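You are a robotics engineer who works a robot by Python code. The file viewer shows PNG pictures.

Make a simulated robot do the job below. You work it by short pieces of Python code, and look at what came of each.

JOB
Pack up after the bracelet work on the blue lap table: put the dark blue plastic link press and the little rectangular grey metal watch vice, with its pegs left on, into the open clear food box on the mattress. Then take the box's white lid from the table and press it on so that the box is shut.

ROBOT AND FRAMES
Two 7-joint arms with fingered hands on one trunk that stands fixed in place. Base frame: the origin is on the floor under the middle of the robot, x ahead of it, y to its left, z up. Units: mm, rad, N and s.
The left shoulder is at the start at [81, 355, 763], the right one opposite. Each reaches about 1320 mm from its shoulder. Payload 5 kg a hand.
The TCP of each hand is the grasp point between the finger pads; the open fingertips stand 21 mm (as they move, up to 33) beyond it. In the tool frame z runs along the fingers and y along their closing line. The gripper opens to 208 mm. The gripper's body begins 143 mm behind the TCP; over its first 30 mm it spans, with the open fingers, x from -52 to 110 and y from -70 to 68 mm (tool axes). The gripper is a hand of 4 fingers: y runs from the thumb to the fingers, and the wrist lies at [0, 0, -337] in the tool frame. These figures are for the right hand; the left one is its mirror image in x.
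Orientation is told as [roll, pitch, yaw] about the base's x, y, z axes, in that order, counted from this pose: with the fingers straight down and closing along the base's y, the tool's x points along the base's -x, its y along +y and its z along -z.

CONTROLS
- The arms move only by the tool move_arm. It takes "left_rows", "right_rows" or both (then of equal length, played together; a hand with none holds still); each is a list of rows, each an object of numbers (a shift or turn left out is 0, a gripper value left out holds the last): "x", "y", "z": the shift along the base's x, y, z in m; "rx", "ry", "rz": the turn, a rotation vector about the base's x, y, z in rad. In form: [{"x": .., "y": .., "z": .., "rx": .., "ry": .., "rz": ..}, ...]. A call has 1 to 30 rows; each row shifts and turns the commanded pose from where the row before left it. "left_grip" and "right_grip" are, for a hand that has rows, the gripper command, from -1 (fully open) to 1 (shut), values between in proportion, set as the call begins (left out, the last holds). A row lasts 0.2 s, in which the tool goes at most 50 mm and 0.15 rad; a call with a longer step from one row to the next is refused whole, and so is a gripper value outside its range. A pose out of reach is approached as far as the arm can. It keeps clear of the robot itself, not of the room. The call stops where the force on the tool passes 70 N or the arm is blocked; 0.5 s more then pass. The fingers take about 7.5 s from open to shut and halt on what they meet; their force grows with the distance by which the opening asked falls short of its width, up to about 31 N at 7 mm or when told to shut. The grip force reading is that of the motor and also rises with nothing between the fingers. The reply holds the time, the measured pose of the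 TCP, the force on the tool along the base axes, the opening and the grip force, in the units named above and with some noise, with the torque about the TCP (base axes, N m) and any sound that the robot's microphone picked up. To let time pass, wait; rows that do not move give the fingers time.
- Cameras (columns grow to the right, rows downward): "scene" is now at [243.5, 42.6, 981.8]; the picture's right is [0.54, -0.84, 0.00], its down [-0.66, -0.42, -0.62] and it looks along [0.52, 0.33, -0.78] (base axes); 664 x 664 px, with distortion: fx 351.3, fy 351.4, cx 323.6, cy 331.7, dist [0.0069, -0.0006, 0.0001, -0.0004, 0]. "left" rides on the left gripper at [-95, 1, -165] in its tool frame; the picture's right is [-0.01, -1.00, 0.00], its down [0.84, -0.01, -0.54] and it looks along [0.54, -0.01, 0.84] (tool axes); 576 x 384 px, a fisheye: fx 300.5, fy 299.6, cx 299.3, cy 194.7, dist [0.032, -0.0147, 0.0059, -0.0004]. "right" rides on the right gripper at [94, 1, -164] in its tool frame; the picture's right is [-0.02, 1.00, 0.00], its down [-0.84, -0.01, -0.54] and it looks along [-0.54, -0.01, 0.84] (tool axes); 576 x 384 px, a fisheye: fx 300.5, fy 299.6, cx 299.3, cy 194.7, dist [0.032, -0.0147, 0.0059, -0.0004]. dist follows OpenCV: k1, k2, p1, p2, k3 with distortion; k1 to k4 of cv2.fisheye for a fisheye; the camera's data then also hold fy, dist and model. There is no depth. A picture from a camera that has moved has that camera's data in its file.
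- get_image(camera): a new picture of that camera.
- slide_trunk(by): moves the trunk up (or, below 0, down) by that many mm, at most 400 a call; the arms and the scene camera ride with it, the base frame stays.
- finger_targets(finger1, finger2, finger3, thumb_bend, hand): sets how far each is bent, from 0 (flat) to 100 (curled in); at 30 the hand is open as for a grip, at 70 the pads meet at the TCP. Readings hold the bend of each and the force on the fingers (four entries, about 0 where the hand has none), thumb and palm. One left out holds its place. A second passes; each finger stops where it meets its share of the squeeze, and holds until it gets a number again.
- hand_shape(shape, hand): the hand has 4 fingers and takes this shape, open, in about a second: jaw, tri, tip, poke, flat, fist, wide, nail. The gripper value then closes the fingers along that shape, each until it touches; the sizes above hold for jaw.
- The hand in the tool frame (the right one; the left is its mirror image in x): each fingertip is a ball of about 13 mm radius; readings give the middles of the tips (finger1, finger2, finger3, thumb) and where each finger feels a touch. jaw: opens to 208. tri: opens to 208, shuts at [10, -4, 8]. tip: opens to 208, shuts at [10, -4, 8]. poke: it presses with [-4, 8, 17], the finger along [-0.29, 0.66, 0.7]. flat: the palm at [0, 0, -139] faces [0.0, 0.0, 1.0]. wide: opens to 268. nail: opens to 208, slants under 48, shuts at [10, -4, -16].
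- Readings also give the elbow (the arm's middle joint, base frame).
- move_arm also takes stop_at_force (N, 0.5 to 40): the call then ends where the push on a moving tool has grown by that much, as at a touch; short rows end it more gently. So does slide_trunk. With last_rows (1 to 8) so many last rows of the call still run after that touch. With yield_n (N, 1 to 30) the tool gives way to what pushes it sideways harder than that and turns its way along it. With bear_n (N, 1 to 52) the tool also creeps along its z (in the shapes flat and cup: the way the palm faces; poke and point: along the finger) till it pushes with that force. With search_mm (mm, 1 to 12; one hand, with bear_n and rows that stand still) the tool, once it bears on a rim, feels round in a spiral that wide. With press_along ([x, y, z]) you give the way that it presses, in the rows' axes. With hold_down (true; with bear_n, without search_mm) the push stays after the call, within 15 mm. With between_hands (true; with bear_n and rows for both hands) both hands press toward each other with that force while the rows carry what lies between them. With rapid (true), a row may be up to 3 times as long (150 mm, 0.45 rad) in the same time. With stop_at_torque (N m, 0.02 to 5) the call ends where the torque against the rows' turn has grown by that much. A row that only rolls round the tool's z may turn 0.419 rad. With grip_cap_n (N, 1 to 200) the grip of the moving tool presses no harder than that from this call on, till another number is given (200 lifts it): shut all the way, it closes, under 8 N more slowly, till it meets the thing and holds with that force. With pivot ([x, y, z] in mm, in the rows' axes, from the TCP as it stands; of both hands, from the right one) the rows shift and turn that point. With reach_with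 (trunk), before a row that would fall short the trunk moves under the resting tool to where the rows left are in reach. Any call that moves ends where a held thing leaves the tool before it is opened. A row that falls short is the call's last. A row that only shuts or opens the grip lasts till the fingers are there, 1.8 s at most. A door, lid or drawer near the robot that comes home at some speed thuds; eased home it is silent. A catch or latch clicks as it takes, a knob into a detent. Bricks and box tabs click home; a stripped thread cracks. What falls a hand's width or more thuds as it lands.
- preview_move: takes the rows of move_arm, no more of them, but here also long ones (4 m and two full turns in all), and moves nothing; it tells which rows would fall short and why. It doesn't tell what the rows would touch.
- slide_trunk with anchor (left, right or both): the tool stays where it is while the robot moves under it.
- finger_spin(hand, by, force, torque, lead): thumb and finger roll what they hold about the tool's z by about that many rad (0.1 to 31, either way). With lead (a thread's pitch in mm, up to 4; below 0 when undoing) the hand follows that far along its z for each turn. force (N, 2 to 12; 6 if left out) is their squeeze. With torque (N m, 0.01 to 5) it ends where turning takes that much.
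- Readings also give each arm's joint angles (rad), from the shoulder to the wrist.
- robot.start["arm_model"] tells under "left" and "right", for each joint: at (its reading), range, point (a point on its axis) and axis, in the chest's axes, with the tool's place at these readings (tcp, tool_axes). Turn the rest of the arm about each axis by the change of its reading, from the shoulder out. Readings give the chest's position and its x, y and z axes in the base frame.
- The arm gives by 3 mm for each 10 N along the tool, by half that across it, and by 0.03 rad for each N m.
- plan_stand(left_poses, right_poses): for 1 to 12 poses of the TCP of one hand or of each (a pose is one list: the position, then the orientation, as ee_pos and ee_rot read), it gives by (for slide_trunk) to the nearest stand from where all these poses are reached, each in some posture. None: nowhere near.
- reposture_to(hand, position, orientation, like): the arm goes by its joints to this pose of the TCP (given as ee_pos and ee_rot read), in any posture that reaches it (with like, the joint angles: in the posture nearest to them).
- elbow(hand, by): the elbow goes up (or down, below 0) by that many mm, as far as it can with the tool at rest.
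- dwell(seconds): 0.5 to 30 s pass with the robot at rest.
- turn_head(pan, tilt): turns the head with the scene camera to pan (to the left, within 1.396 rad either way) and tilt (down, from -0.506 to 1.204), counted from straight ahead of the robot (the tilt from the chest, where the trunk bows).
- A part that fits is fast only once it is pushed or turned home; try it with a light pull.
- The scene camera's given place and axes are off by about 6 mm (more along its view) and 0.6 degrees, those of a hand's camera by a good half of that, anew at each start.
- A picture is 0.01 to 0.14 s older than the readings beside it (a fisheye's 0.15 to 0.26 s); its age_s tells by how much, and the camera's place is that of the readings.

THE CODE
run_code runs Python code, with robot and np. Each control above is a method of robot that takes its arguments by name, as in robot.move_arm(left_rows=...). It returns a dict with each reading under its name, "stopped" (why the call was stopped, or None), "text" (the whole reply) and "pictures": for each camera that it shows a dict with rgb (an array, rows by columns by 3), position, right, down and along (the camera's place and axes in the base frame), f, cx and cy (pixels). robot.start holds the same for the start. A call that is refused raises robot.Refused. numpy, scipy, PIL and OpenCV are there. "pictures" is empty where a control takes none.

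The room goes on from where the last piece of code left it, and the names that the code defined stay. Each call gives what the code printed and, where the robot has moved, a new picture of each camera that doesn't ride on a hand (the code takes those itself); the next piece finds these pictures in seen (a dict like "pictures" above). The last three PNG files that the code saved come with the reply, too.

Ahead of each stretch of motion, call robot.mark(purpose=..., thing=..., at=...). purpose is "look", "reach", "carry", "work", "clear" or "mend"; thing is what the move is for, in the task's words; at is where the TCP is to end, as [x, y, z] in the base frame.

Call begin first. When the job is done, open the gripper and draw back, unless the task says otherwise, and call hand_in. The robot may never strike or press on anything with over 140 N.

Request:
begin()

```text
The code runs in /workdir/runs/start0.
t: 0.0
left_ee_pos: [769.1, 355.8, 511.9]
left_ee_rot: [-0.001, 0.0, 0.001]
left_contact_force: [-0.1, 0.1, -1.2]
left_moment: [0.01, 0.01, 0.02]
left_gripper_width: 207.8
left_gripper_force: 0.2
left_shape: jaw
left_bend: [30.0, 30.0, 30.0, 30.0]
left_finger forces: [0.1, 0.0, 0.1, 0.0, 0.1, 0.0]
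left_fingertips: [[-29.0, 117.3, 7.6], [28.5, 116.5, 8.3], [28.6, -117.4, 8.2], [-28.8, -116.4, 8.3]]
left_joint angles: [1.737, 0.801, -1.292, 1.728, -1.59, 1.799, -0.654]
left_elbow: [459.4, 697.3, 741.7]
right_ee_pos: [779.6, -0.8, 513.1]
right_ee_rot: [0.001, -0.001, 0.491]
right_contact_force: [-0.2, 0.6, 0.9]
right_moment: [0.0, 0.0, -0.03]
right_gripper_width: 208.1
right_gripper_force: 0.1
right_shape: jaw
right_bend: [30.0, 30.0, 30.0, 30.0]
right_finger forces: [0.1, 0.0, 0.0, 0.0, 0.0, 0.0]
right_fingertips: [[29.0, 116.2, 8.8], [-28.9, 116.0, 9.5], [-29.3, -116.8, 9.5], [29.0, -117.2, 8.3]]
right_joint angles: [1.744, 0.19, -1.293, 1.435, -1.679, 1.82, 2.302]
right_elbow: [589.3, -416.5, 735.8]
trunk travel left (down, up): [-146.0, 475.0]
chest position: [61.3, -0.3, 767.9]
chest axes: [[0.9702, 0.0, -0.2422], [0.0, 1.0, 0.0], [0.2422, 0.0, 0.9702]]
head pan, tilt: [0.569, 0.901]
at 0 s; pictures: scene
```

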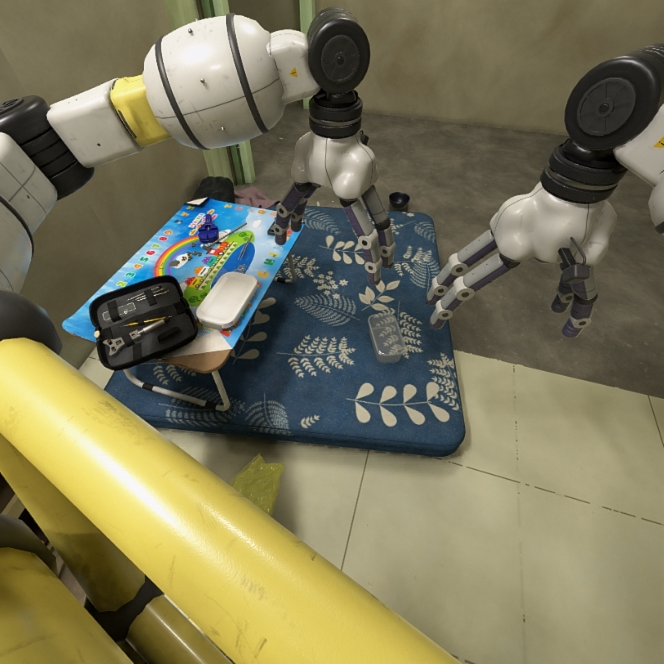

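```python
import cv2, json
from PIL import Image
print(robot.start.keys())
P={}
for c in ['scene','left','right']:
    r=robot.get_image(camera=c)
    p=r['pictures'][c]; P[c]=p
    print(c,{k:(v if k!='rgb' else v.shape) for k,v in p.items()})
def save(p,name,box=None,s=1):
    im=Image.fromarray(p['rgb'] if isinstance(p,dict) else p)
    if box: im=im.crop(box)
    im=im.resize((int(im.width*s),int(im.height*s)),Image.LANCZOS); im.save(name)
save(P['scene'],'a.png',(50,170,330,430),4)
save(P['left'],'b.png',None,2)
save(P['right'],'c.png',None,2)
print(robot.start['arm_model'])
```

```text
dict_keys(['stopped', 'text', 't', 'left_ee_pos', 'left_ee_rot', 'left_contact_force', 'left_moment', 'left_gripper_width', 'left_gripper_force', 'left_shape', 'left_bend', 'left_finger forces', 'left_fingertips', 'left_joint angles', 'left_elbow', 'right_ee_pos', 'right_ee_rot', 'right_contact_force', 'right_moment', 'right_gripper_width', 'right_gripper_force', 'right_shape', 'right_bend', 'right_finger forces', 'right_fingertips', 'right_joint angles', 'right_elbow', 'trunk travel left (down, up)', 'chest position', 'chest axes', 'head pan, tilt', 'pictures', 'arm_model'])
scene {'position': array([243.5,  42.6, 981.8]), 'right': array([ 0.5386, -0.8426,  0.    ]), 'down': array([-0.6604, -0.4222, -0.621 ]), 'along': array([ 0.5232,  0.3344, -0.7838]), 'f': 351.3, 'cx': 323.6, 'cy': 331.7, 'fy': 351.4, 'dist': array([ 0.0069, -0.0006,  0.0001, -0.0004,  0.    ]), 'model': 'radial', 'age_s': 0.047, 'rgb': (664, 664, 3)}
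left {'position': array([863.5, 357.2, 677.9]), 'right': array([ 1.540e-02, -9.999e-01,  3.000e-04]), 'down': array([-0.8425, -0.0128,  0.5385]), 'along': array([-0.5385, -0.0086, -0.8426]), 'f': 300.5, 'cx': 299.3, 'cy': 194.7, 'fy': 299.6, 'dist': array([ 0.032 , -0.0147,  0.0059, -0.0004]), 'model': 'fisheye', 'age_s': 0.249, 'rgb': (384, 576, 3)}
right {'position': array([695.5, -41.9, 676.1]), 'right': array([-0.4586,  0.8886, -0.001 ]), 'down': array([0.7474, 0.3863, 0.5405]), 'along': array([ 0.4806,  0.2471, -0.8414]), 'f': 300.5, 'cx': 299.3, 'cy': 194.7, 'fy': 299.6, 'dist': array([ 0.032 , -0.0147,  0.0059, -0.0004]), 'model': 'fisheye', 'age_s': 0.251, 'rgb': (384, 576, 3)}
{'left': {'at': [1.7373, 0.80128, -1.29137, 1.72718, -1.59017, 1.79961, -0.65415], 'range': [[-1.15192, 2.96706], [-0.40143, 2.56563], [-2.56563, 2.56563], [0.03491, 2.51327], [-2.86234, 2.86234], [-2.00713, 2.00713], [-3.00197, 3.00197]], 'point': [[20.0, 268.6, 0.0], [20.0, 355.3, 0.0], [124.9, 465.1, 17.6], [393.3, 696.5, 73.1], [500.5, 602.7, 134.4], [667.0, 355.6, 250.8], [680.3, 355.5, 197.4]], 'axis': [[0.0, -1.0, 0.0], [-0.1658, 0.0, 0.9862], [-0.6862, -0.7182, -0.1153], [0.3547, -0.192, -0.915], [-0.5204, 0.7725, -0.3638], [0.7697, 0.6089, 0.1919], [-0.2421, 0.0002, 0.9702]], 'slides': [False, False, False, False, False, False, False], 'tcp': [748.6, 355.5, -76.4], 'tool_axes': [[-0.9702, -0.0004, -0.2421], [-0.0004, 1.0, -0.0003], [0.2421, -0.0002, -0.9702]]}, 'right': {'at': [1.74411, 0.18972, -1.29399, 1.43414, -1.67918, 1.82073, 2.30191], 'range': [[-1.15192, 2.96706], [-0.40143, 2.56563], [-2.56563, 2.56563], [0.03491, 2.51327], [-2.86234, 2.86234], [-2.00713, 2.00713], [-3.00197, 3.00197]], 'point': [[20.0, -268.6, 0.0], [20.0, -355.3, 0.0], [167.9, -384.2, 25.9], [517.9, -416.3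, 97.5], [592.3, -291.1, 150.5], [676.2, 0.1, 253.0], [689.5, 0.1, 199.7]], 'axis': [[0.0, -1.0, 0.0], [0.1724, 0.0, -0.985], [0.9673, -0.1887, 0.1693], [-0.2166, -0.2684, 0.9386], [0.2622, 0.9101, 0.3207], [-0.9114, 0.3428, -0.2277], [0.2424, 0.0002, -0.9702]], 'slides': [False, False, False, False, False, False, False], 'tcp': [757.9, 0.1, -74.0], 'tool_axes': [[-0.8561, -0.4704, -0.214], [-0.4564, 0.8825, -0.1139], [0.2424, 0.0002, -0.9702]]}}
at 0 s; pictures: a.png, b.png, c.png
```

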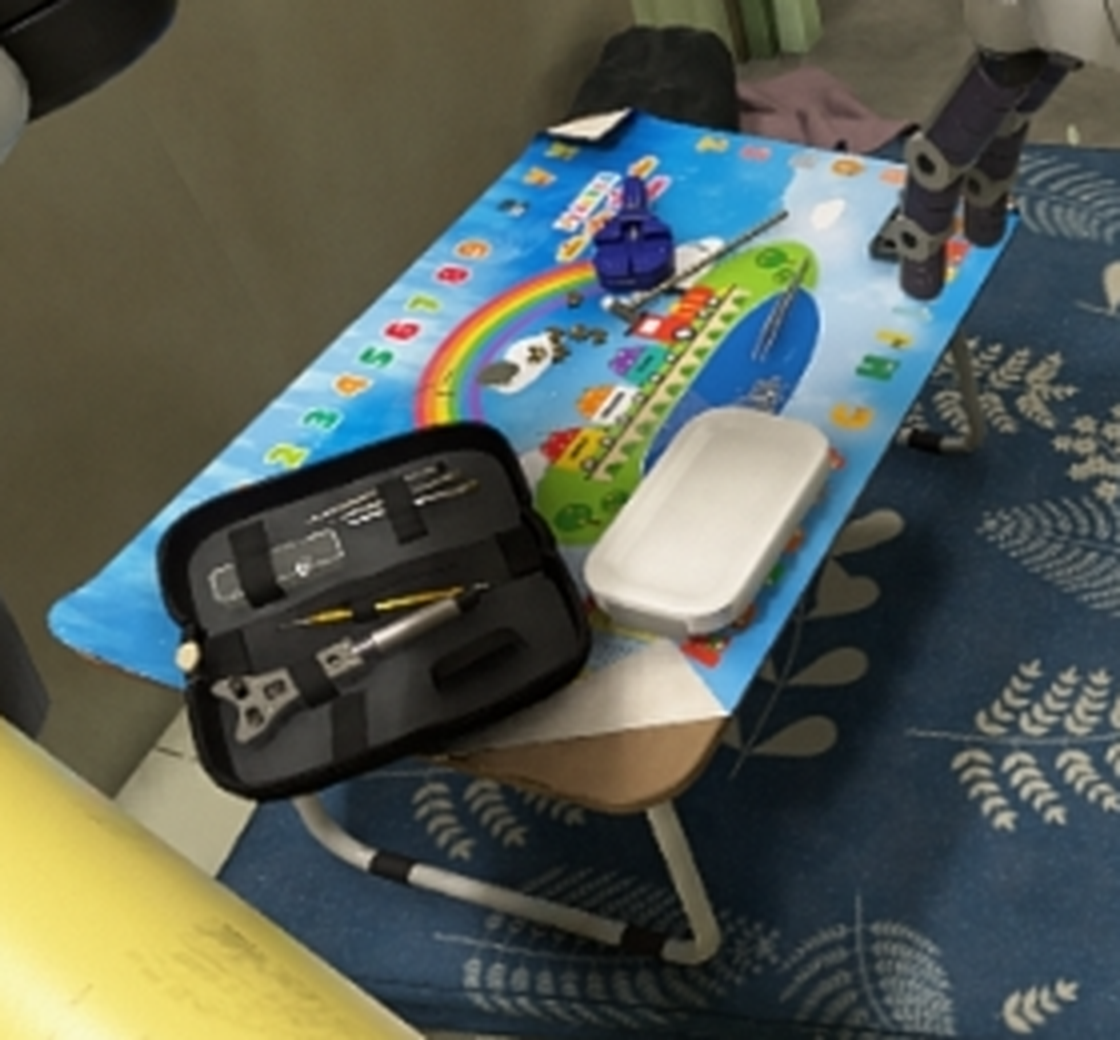

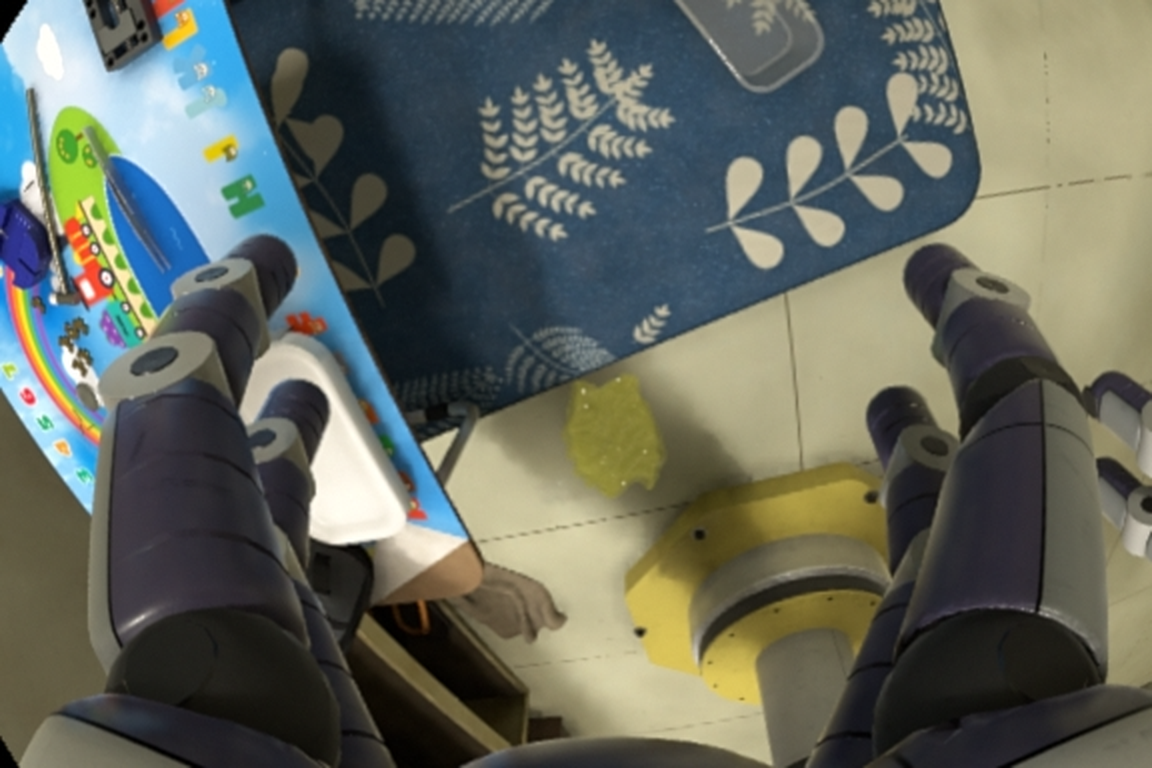

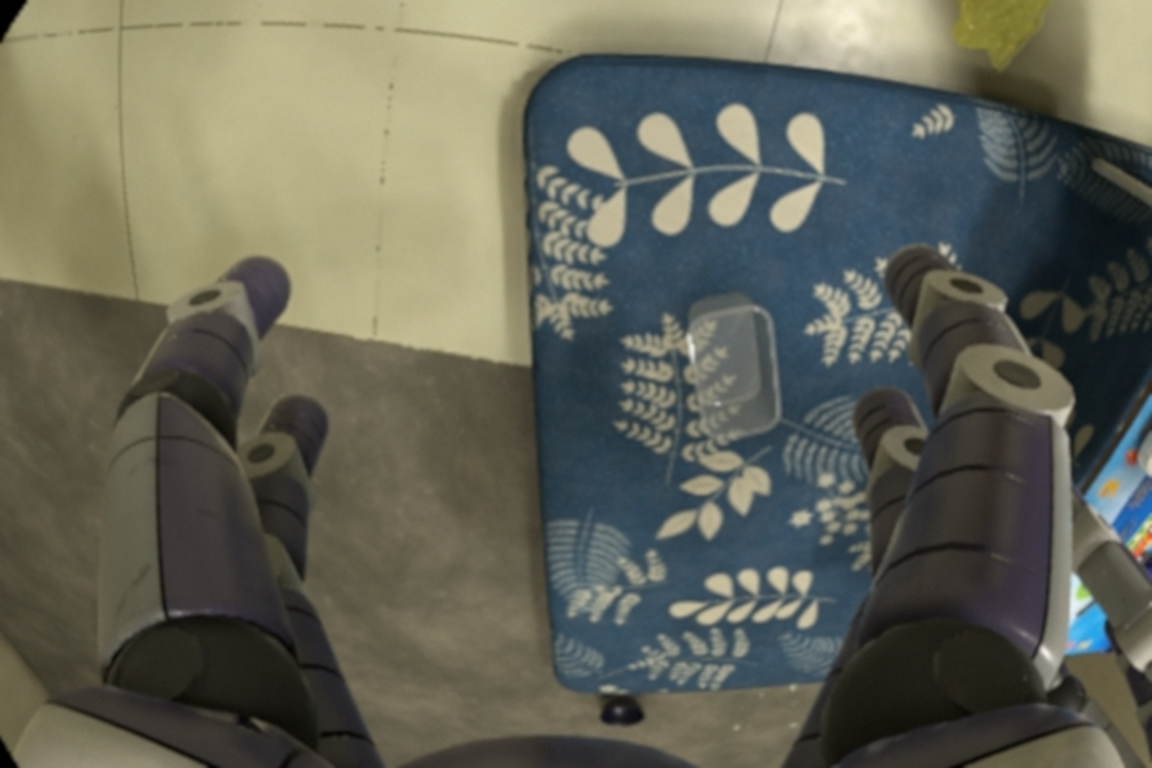

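```python
from scipy.spatial.transform import Rotation as Rot
from PIL import ImageDraw
def Kof(p): return np.array([[p['f'],0,p['cx']],[0,p['fy'],p['cy']],[0,0,1.]])
def Rof(p):
    R=np.array([p['right'],p['down'],p['along']],float)
    u,s,vt=np.linalg.svd(R); return u@vt
def ray(p,uv):
    uv=np.array(uv,float).reshape(-1,1,2)
    if p['model']=='fisheye': n=cv2.fisheye.undistortPoints(uv,Kof(p),np.array(p['dist'],float))
    else: n=cv2.undistortPoints(uv,Kof(p),np.array(p['dist'],float))
    n=n.reshape(-1,2); d=np.c_[n,np.ones(len(n))]@Rof(p)
    d/=np.linalg.norm(d,axis=1)[:,None]
    return d[0] if len(d)==1 else d
def proj(p,X):
    X=np.array(X,float); sh=X.shape[:-1]; X=X.reshape(-1,3)
    c=(X-p['position'])@Rof(p).T
    if p['model']=='fisheye':
        r=np.hypot(c[:,0],c[:,1]); th=np.arctan2(r,c[:,2]); k=p['dist']
        td=th*(1+k[0]*th**2+k[1]*th**4+k[2]*th**6+k[3]*th**8)
        s=td/np.maximum(r,1e-9); x=c[:,0]*s; y=c[:,1]*s
    else:
        z=np.maximum(c[:,2],1e-6); x0=c[:,0]/z; y0=c[:,1]/z; k=p['dist']; r2=x0*x0+y0*y0
        f=1+k[0]*r2+k[1]*r2**2+k[4]*r2**3
        x=x0*f+2*k[2]*x0*y0+k[3]*(r2+2*x0*x0); y=y0*f+k[2]*(r2+2*y0*y0)+2*k[3]*x0*y0
    return np.c_[x*p['f']+p['cx'],y*p['fy']+p['cy']].reshape(*sh,2)
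def onz(p,uv,z):
    d=np.atleast_2d(ray(p,uv)); X=p['position']+d*((z-p['position'][2])/d[:,2])[:,None]
    return X[0] if len(X)==1 else X
def tri(*obs):
    A=np.zeros((3,3));b=np.zeros(3)
    for p,uv in obs:
        d=ray(p,uv);M=np.eye(3)-np.outer(d,d);A+=M;b+=M@p['position']
    X=np.linalg.solve(A,b)
    return X.round(1),[round(float(np.linalg.norm(np.cross(X-p['position'],ray(p,uv)))),1) for p,uv in obs]
def zoom(p,name,box,s,grid=10,pts=None,lines=None):
    im=Image.fromarray(p['rgb']).crop(box); im=im.resize((im.width*s,im.height*s),Image.BICUBIC); d=ImageDraw.Draw(im)
    f=lambda u,v:((u-box[0]+.5)*s,(v-box[1]+.5)*s)
    for u in range(-(-box[0]//grid)*grid,box[2],grid):
        x=f(u,0)[0]; d.line([(x,0),(x,8)],fill='red'); d.text((x+2,8),str(u),fill='yellow')
        for v in range(-(-box[1]//grid)*grid,box[3],grid):
            x,y=f(u,v); d.rectangle([x-1,y-1,x,y],fill='red')
    for v in range(-(-box[1]//grid)*grid,box[3],grid):
        y=f(0,v)[1]; d.line([(0,y),(8,y)],fill='red'); d.text((10,y-5),str(v),fill='yellow')
    if pts is not None:
        for q in proj(p,np.array(pts)):
            x,y=f(*q); d.ellipse([x-2,y-2,x+2,y+2],outline='lime')
    if lines is not None:
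        for L in lines: d.line([f(*q) for q in proj(p,np.array(L))],fill='lime')
    im.save(name)
def ortho(p,name,xr,yr,z,s=4,grid=20,lines=None):
    # up = +x, left = +y
    xs=np.arange(xr[1],xr[0],-1/s); ys=np.arange(yr[1],yr[0],-1/s)
    X,Y=np.meshgrid(xs,ys,indexing='ij')
    uv=proj(p,np.stack([X,Y,np.full_like(X,z)],-1)).astype(np.float32)
    a=cv2.remap(p['rgb'],uv[...,0],uv[...,1],cv2.INTER_CUBIC)
    im=Image.fromarray(a); d=ImageDraw.Draw(im)
    f=lambda x,y:((yr[1]-y)*s,(xr[1]-x)*s)
    for x in range(-(-xr[0]//grid)*grid,xr[1],grid):
        d.text((2,f(x,0)[1]-5),str(x),fill='yellow')
        for y in range(-(-yr[0]//grid)*grid,yr[1],grid):
            u,v=f(x,y); d.rectangle([u-1,v-1,u+1,v+1],fill='red')
    for y in range(-(-yr[0]//grid)*grid,yr[1],grid): d.text((f(0,y)[0]-8,2),str(y),fill='yellow')
    if lines is not None:
        for L in lines: d.line([f(q[0],q[1]) for q in L],fill='lime')
    if name: im.save(name)
    return im
P0=dict(P)
zoom(P['scene'],'a.png',(340,290,460,440),8)
zoom(P['left'],'b.png',(320,0,500,140),6)
zoom(P['right'],'c.png',(270,40,430,240),6)
```

```text
at 0 s; pictures: a.png, b.png, c.png
```

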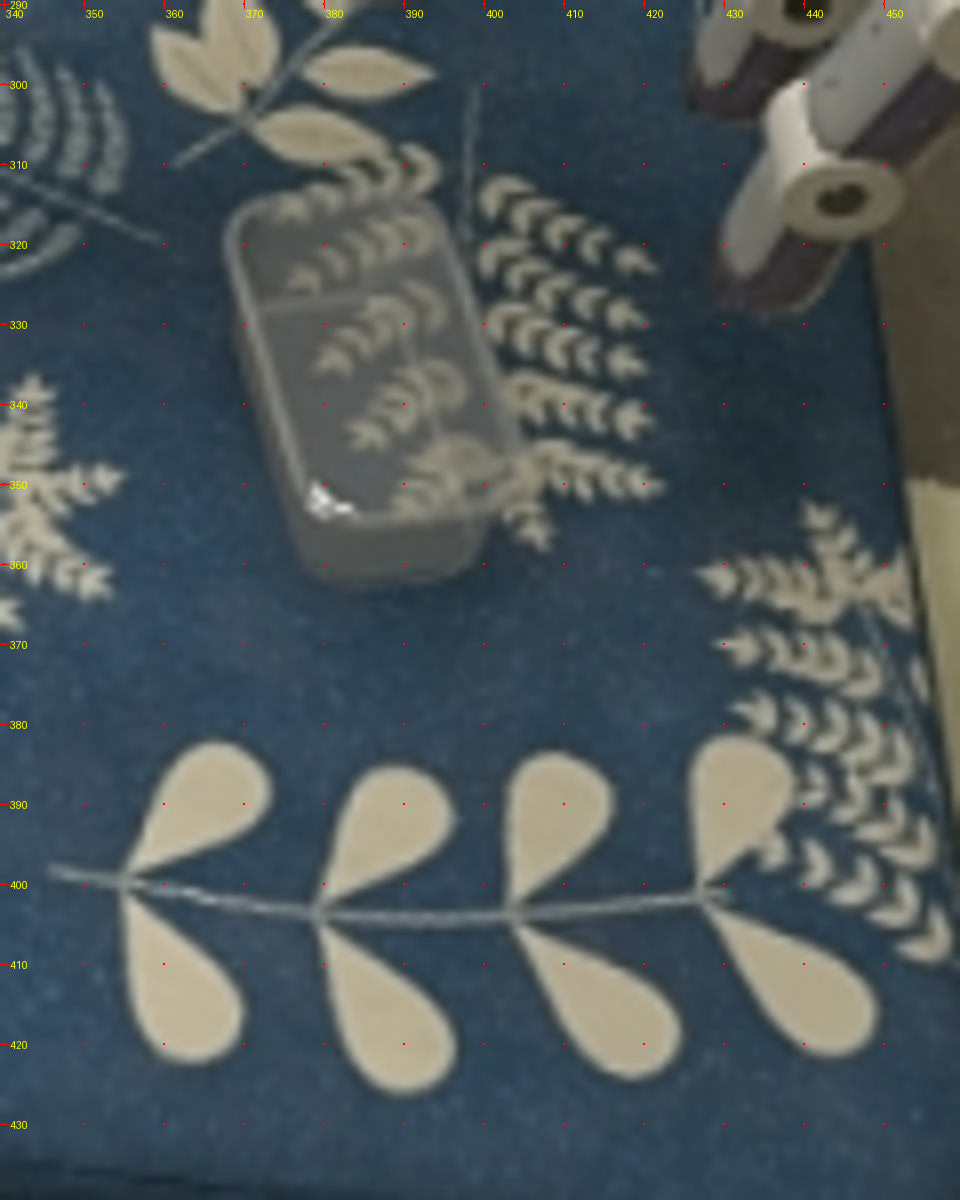

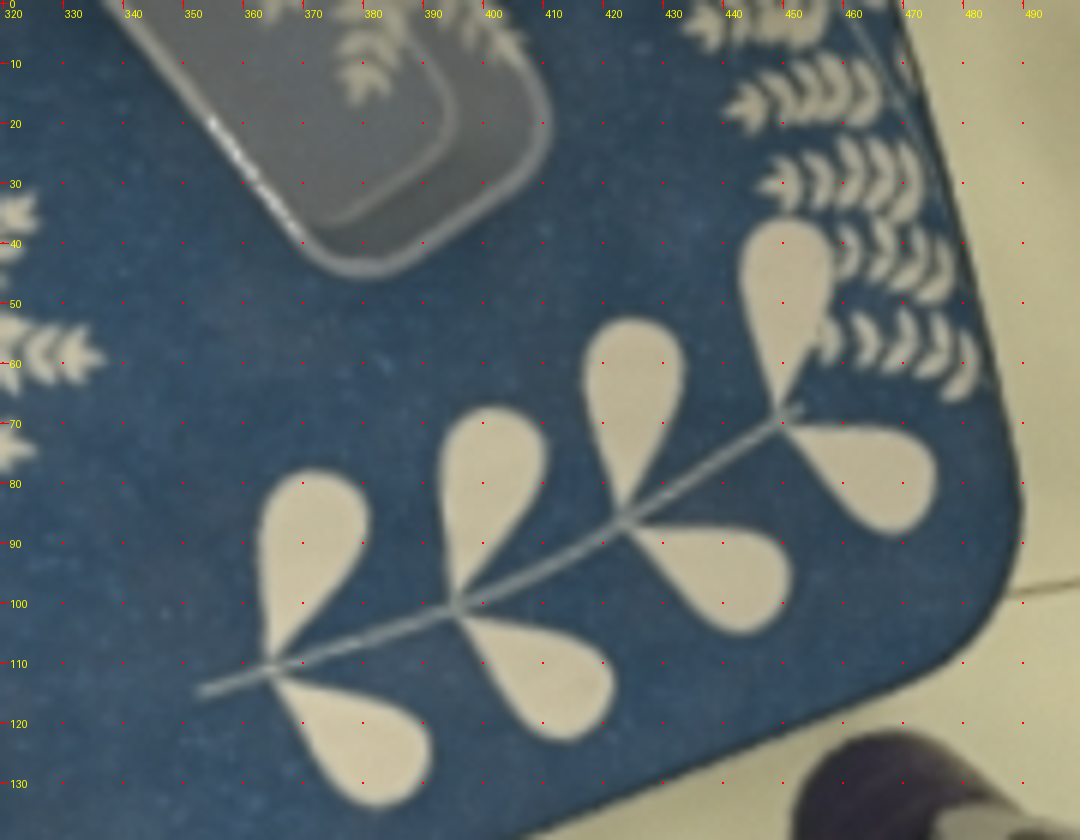

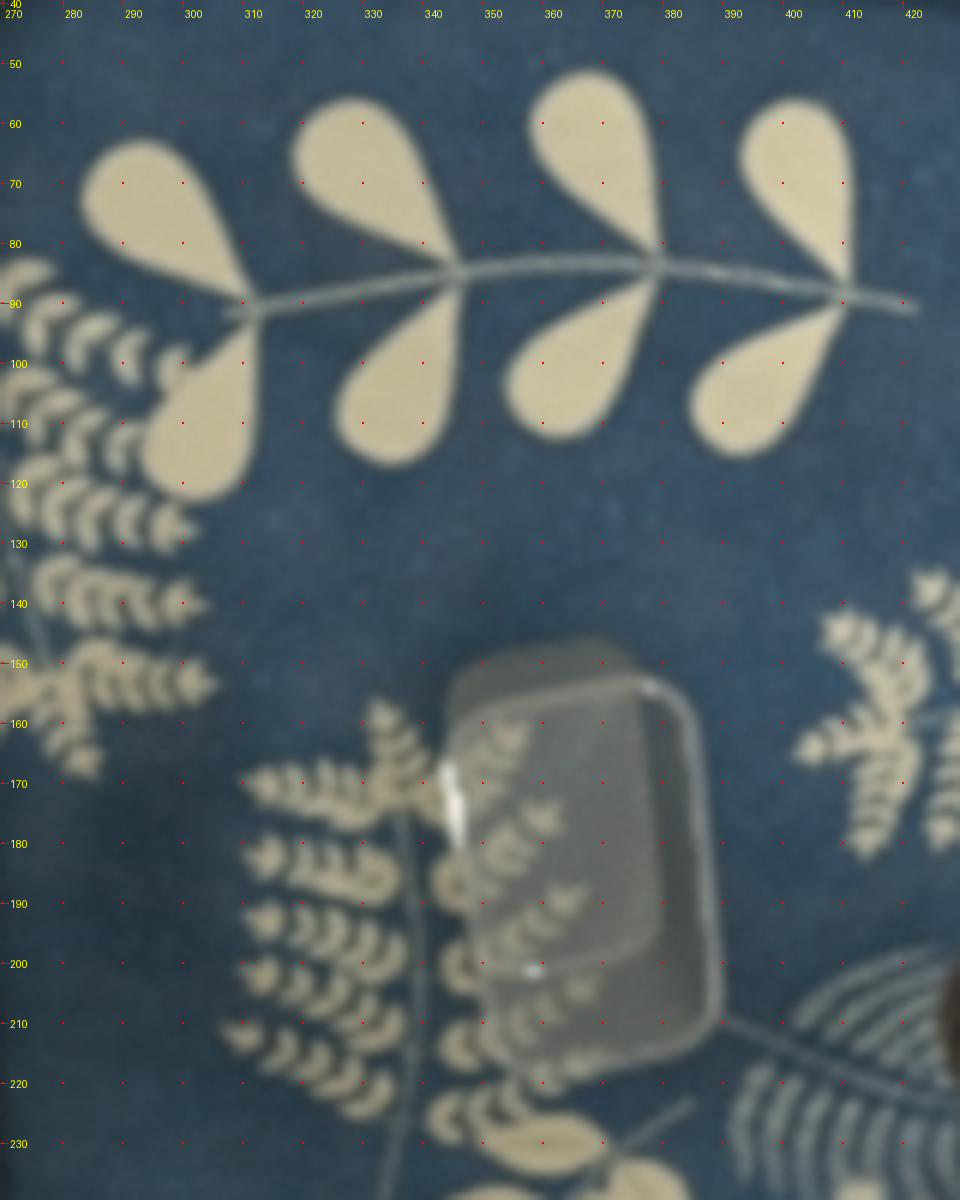

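```python
S,L,Rr=P['scene'],P['left'],P['right']
M=[((355,399.6),(364.7,111.2),(411,88.5)),((379.2,403.5),(395.3,100.8),(379,83.5)),((403.3,403.5),(423.5,86.3),(346.2,85)),((427,401.7),(449.2,69.7),(312,91))]
for a,b,c in M: print(tri((S,a),(L,b),(Rr,c)),tri((L,b),(Rr,c)),tri((S,a),(L,b)))
zoom(S,'a.png',(180,190,310,340),8)
zoom(L,'b.png',(0,0,170,190),6)
zoom(L,'c.png',(100,140,260,310),6)
```

```text
(array([692.3, 219.5,  76.1]), [3.9, 4.1, 7.0]) (array([695. , 218.1,  84.4]), [4.7, 4.7]) (array([688.1, 219.3,  77.6]), [1.1, 1.1])
(array([719.2, 155.5,  74.9]), [4.0, 4.3, 7.3]) (array([721.5, 154.6,  82.6]), [5.0, 5.0]) (array([714.8, 155.7,  76.9]), [1.3, 1.3])
(array([755.9,  97.8,  76.2]), [4.5, 3.8, 6.9]) (array([757.9,  97.6,  84.3]), [4.4, 4.4]) (array([751.8,  97.9,  77.3]), [1.8, 1.8])
(array([798.9,  43.5,  75.3]), [5.2, 3.9, 7.8]) (array([800.7,  44.1,  84.6]), [4.7, 4.7]) (array([794.4,  43.6,  75.8]), [2.0, 2.0])
at 0 s; pictures: a.png, b.png, c.png
```

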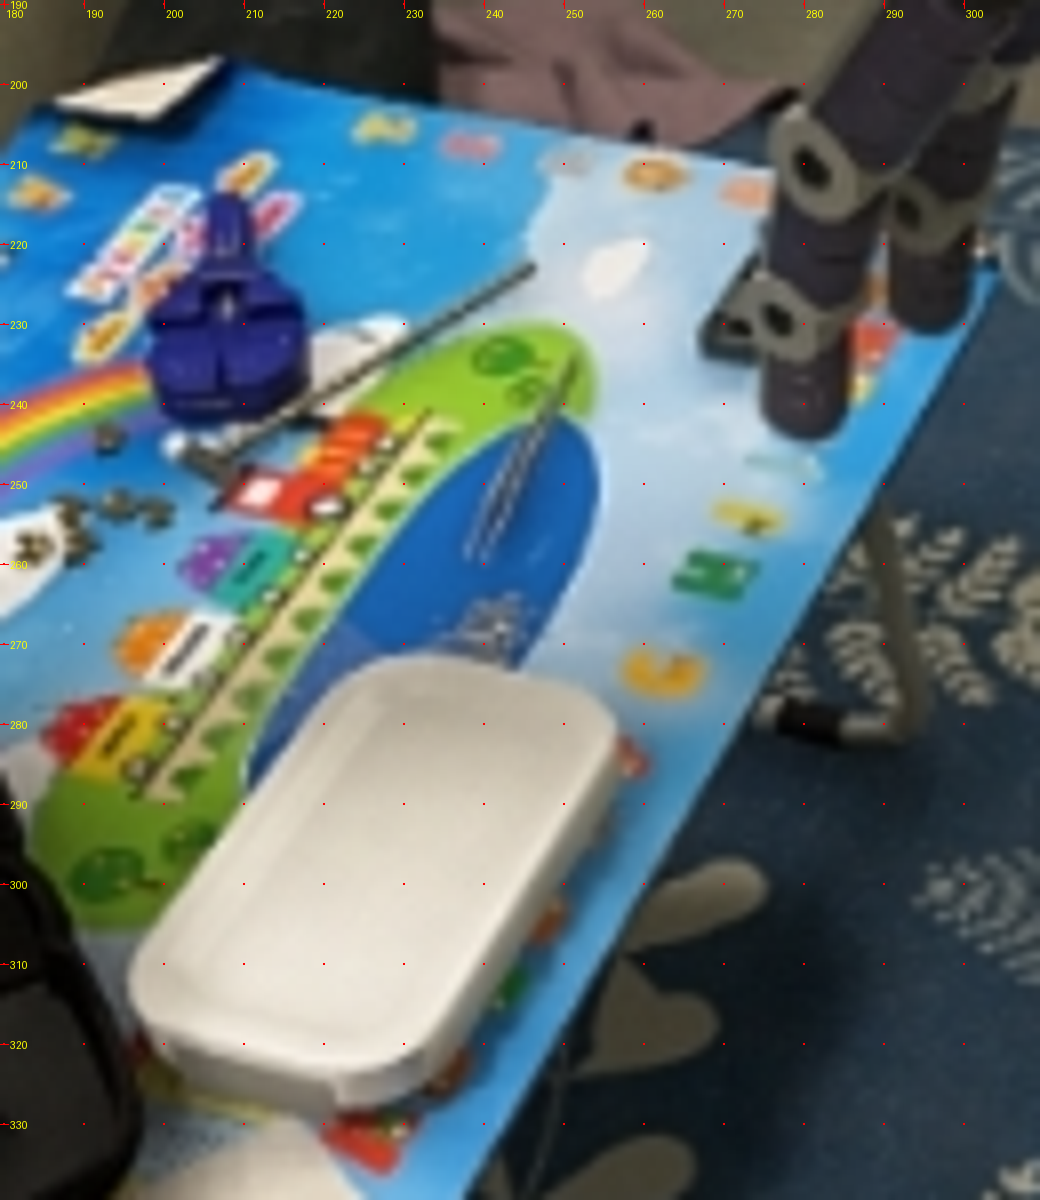

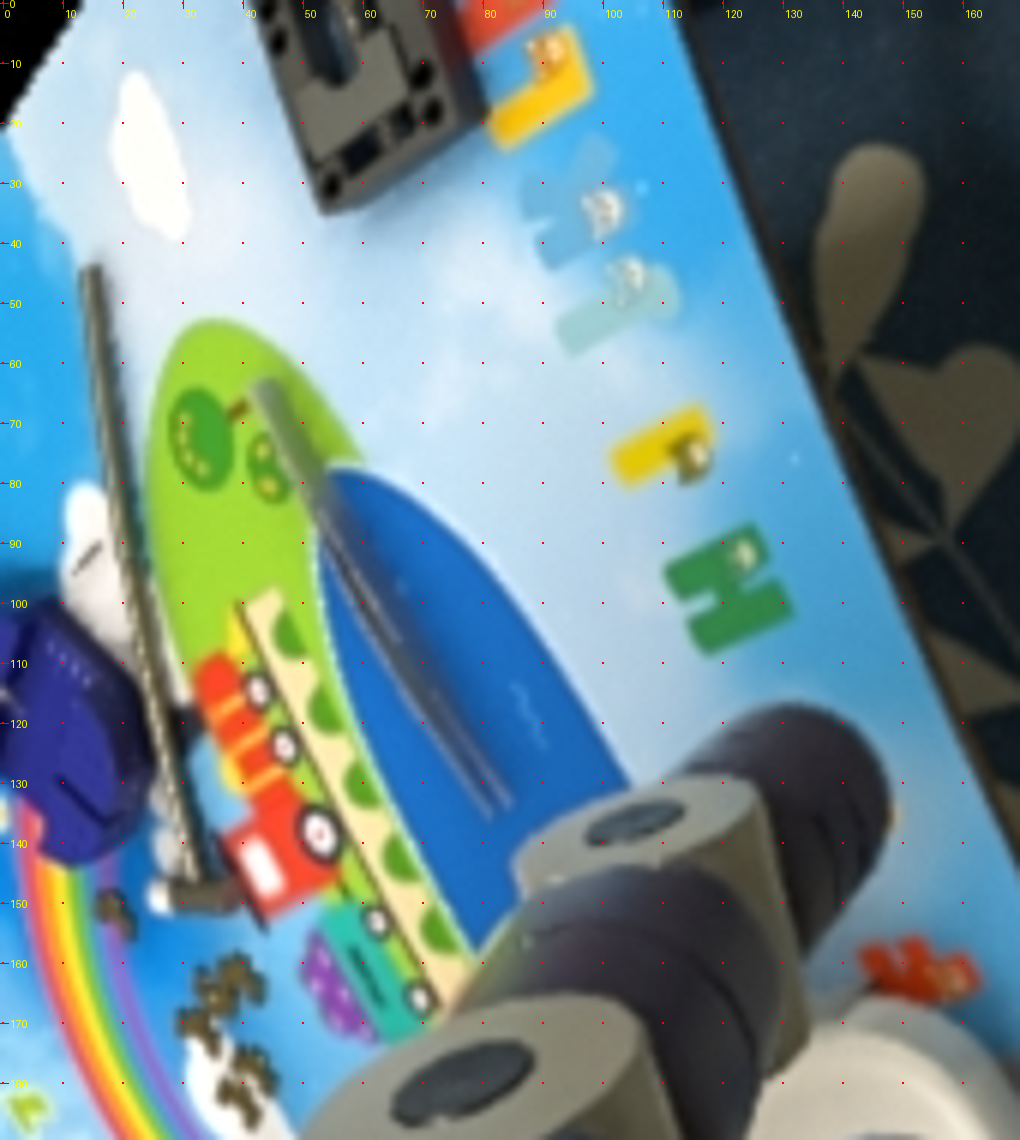

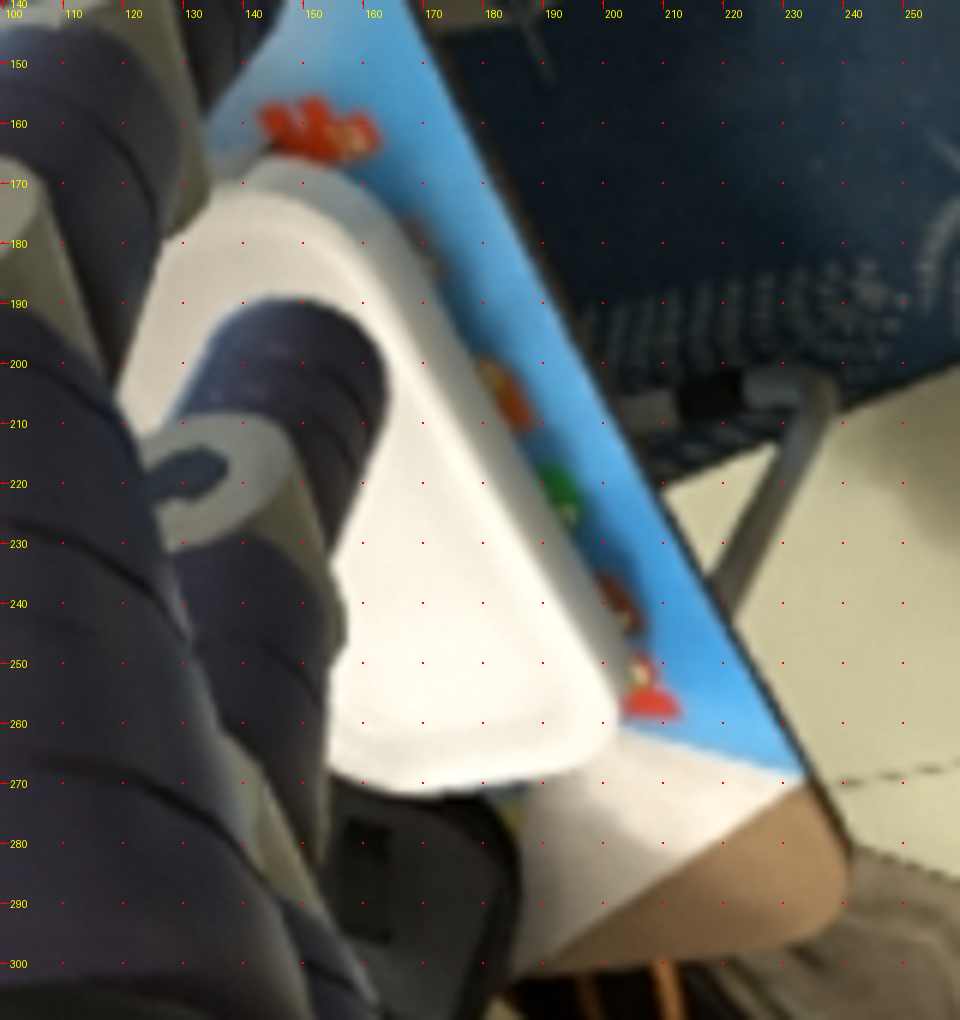

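```python
T=[((220.3,253),(52.7,138.5)),((269,261.3),(121,98)),((256.5,223),(24.3,25.5)),((242.3,234),(33,72.7)),((212,251),(43.3,144.3)),((193,244.3),(19,151.5)),((246,222.7),(14.5,44)),((273,254.3),(110,73.5)),((50+729/4-.5,170+715/4-.5),(233,269.3))]
for a,b in T: print(tri((S,a),(L,b)))
zt=np.mean([tri((S,a),(L,b))[0][2] for a,b in T]); print(zt)
ortho(S,'a.png',(450,1100),(400,950),zt,1.6,50)
ortho(L,'b.png',(450,1100),(400,950),zt,1.6,50)
```

```text
(array([746.5, 707.7, 351.2]), [2.6, 2.6])
(array([791.4, 570.9, 350.6]), [1.6, 1.6])
(array([914.4, 717. , 349. ]), [3.9, 3.9])
(array([846.3, 713.9, 351.1]), [3.0, 3.0])
(array([739.4, 731.6, 352.5]), [2.4, 2.4])
(array([732. , 797.6, 353.3]), [2.8, 2.8])
(array([894. , 740. , 353.2]), [3.6, 3.6])
(array([823.3, 582.5, 347.8]), [1.8, 1.8])
(array([514.8, 456.1, 354.1]), [0.6, 0.6])
351.4222222222222
at 0 s; pictures: a.png, b.png
```

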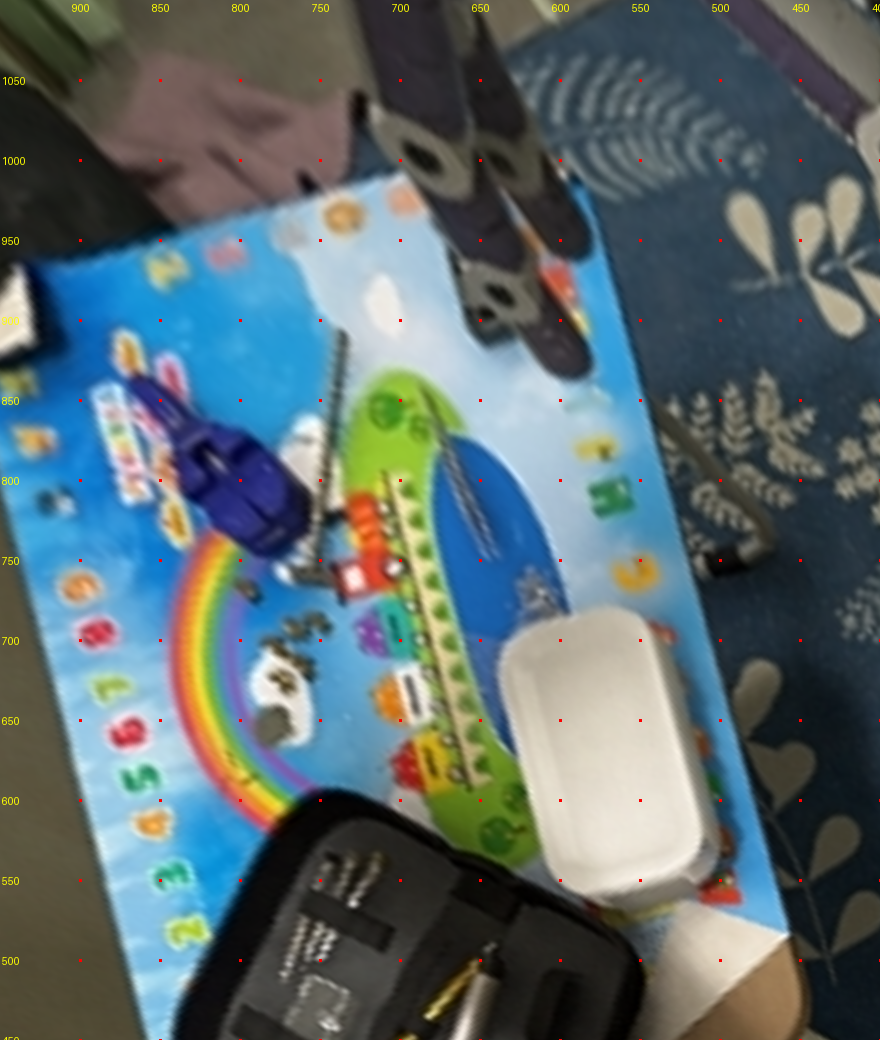

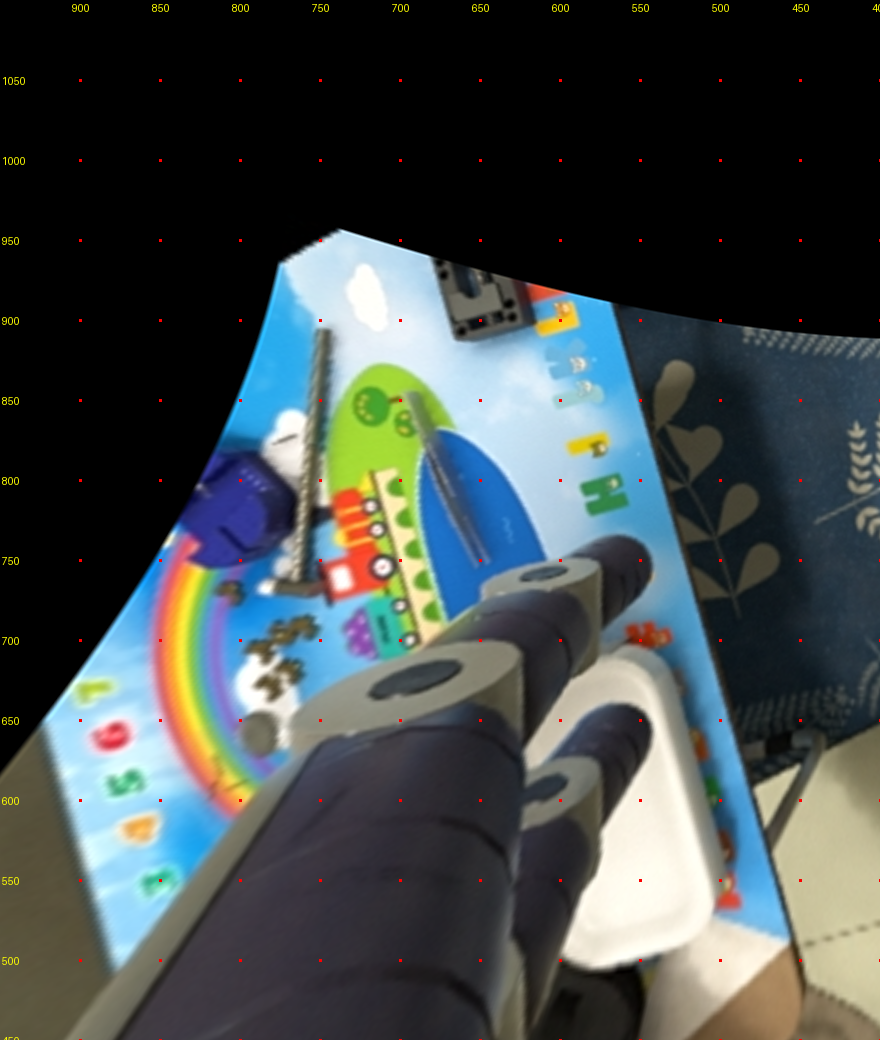

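```python
def avgpic(c,n=6):
    ps=[robot.get_image(camera=c)['pictures'][c] for i in range(n)]
    p=dict(ps[-1]); p['rgb']=np.mean([q['rgb'].astype(float) for q in ps],0).round().astype(np.uint8)
    for k in ['position','right','down','along']: p[k]=np.mean([q[k] for q in ps],0)
    return p
def strip(ims,name):
    W=sum(i.width for i in ims);H=max(i.height for i in ims);o=Image.new('RGB',(W,H));x=0
    for i in ims:o.paste(i,(x,0));x+=i.width
    o.save(name)
for z,n in [(80,'a.png'),(135,'b.png')]:
    strip([ortho(p,None,(760,980),(130,330),z,2.6,20) for p in (S,L,Rr)],n)
```

```text
at 0 s; pictures: a.png, b.png
```

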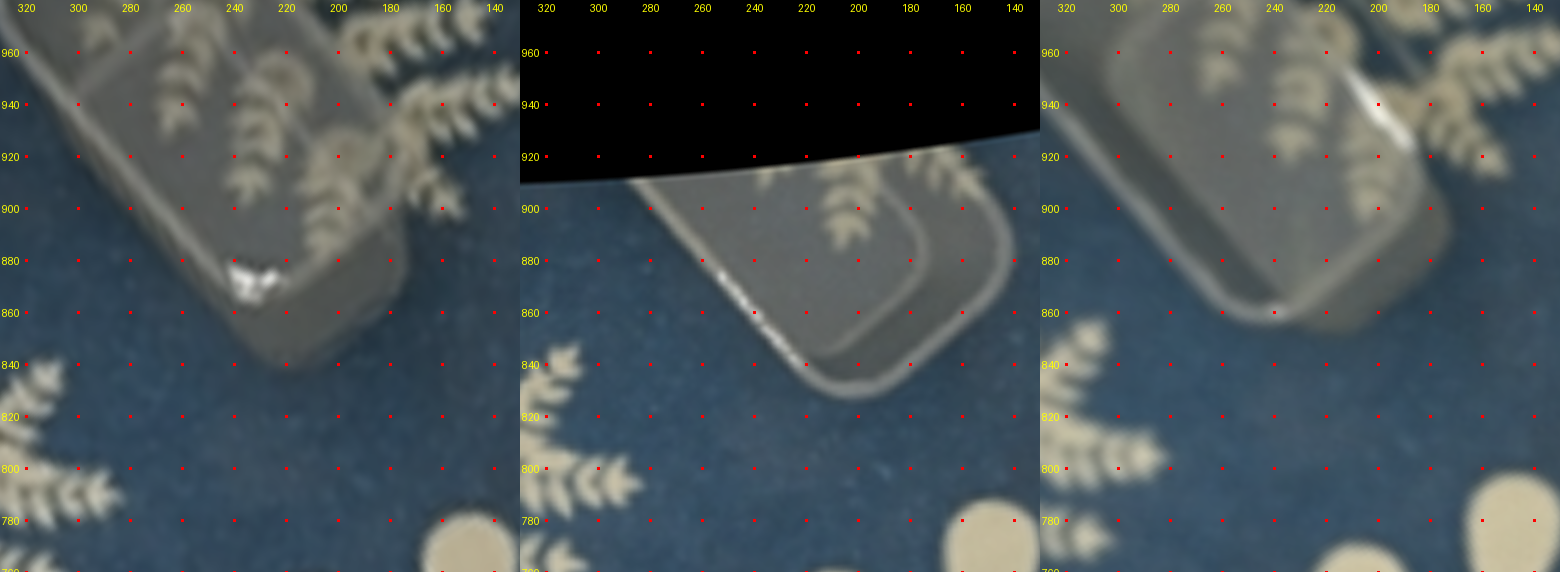

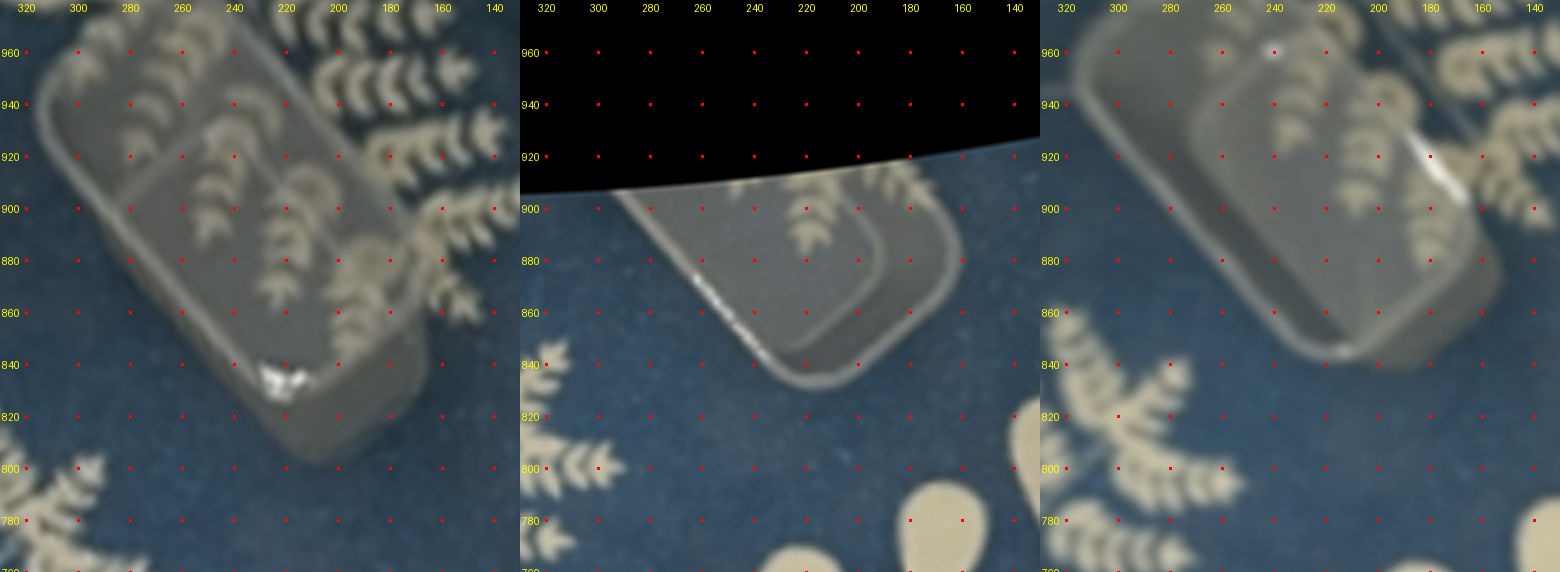

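```python
def orthor(p,c,ang,z,hl,hw,s=4,grid=10,lines=None,gain=1,gamma=1):
    # up = +u (dir ang), left = +v
    u=np.array([np.cos(ang),np.sin(ang)]);v=np.array([-u[1],u[0]])
    us=np.arange(hl,-hl,-1/s); vs=np.arange(hw,-hw,-1/s)
    U,V=np.meshgrid(us,vs,indexing='ij')
    X=c[0]+U*u[0]+V*v[0];Y=c[1]+U*u[1]+V*v[1]
    uv=proj(p,np.stack([X,Y,np.full_like(X,z)],-1)).astype(np.float32)
    a=cv2.remap(p['rgb'],uv[...,0],uv[...,1],cv2.INTER_CUBIC)
    a=(np.clip((a/255.*gain),0,1)**gamma*255).astype(np.uint8)
    im=Image.fromarray(a); d=ImageDraw.Draw(im)
    f=lambda a,b:((hw-b)*s,(hl-a)*s)
    for x in range(-(hl//grid)*grid,hl,grid):
        d.text((2,f(x,0)[1]-5),str(x),fill='yellow')
        for y in range(-(hw//grid)*grid,hw,grid):
            a,b=f(x,y); d.rectangle([a,b,a+1,b+1],fill='red')
    for y in range(-(hw//grid)*grid,hw,grid): d.text((f(0,y)[0]-6,2),str(y),fill='yellow')
    if lines is not None:
        for Ln in lines: d.line([f((np.array(q[:2])-c[:2])@u,(np.array(q[:2])-c[:2])@v) for q in Ln],fill='lime')
    return im
S=avgpic('scene');L=avgpic('left');Rr=avgpic('right')
S0,L0,R0=S,L,Rr
strip([orthor(p,(911,238),np.radians(40),z,100,60,3) for z in (133,79) for p in (S,Rr)],'a.png')
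strip([orthor(p,(610,555),np.radians(14),372,110,70,4) for p in (S,L)],'b.png')
strip([orthor(p,(790,785),np.radians(45),z,80,55,4,gamma=.6) for p,z in ((S,375),(S,352),(L,375))],'c.png')
print(robot.dwell.__doc__)
```

```text
None
at 0 s; pictures: a.png, b.png, c.png
```

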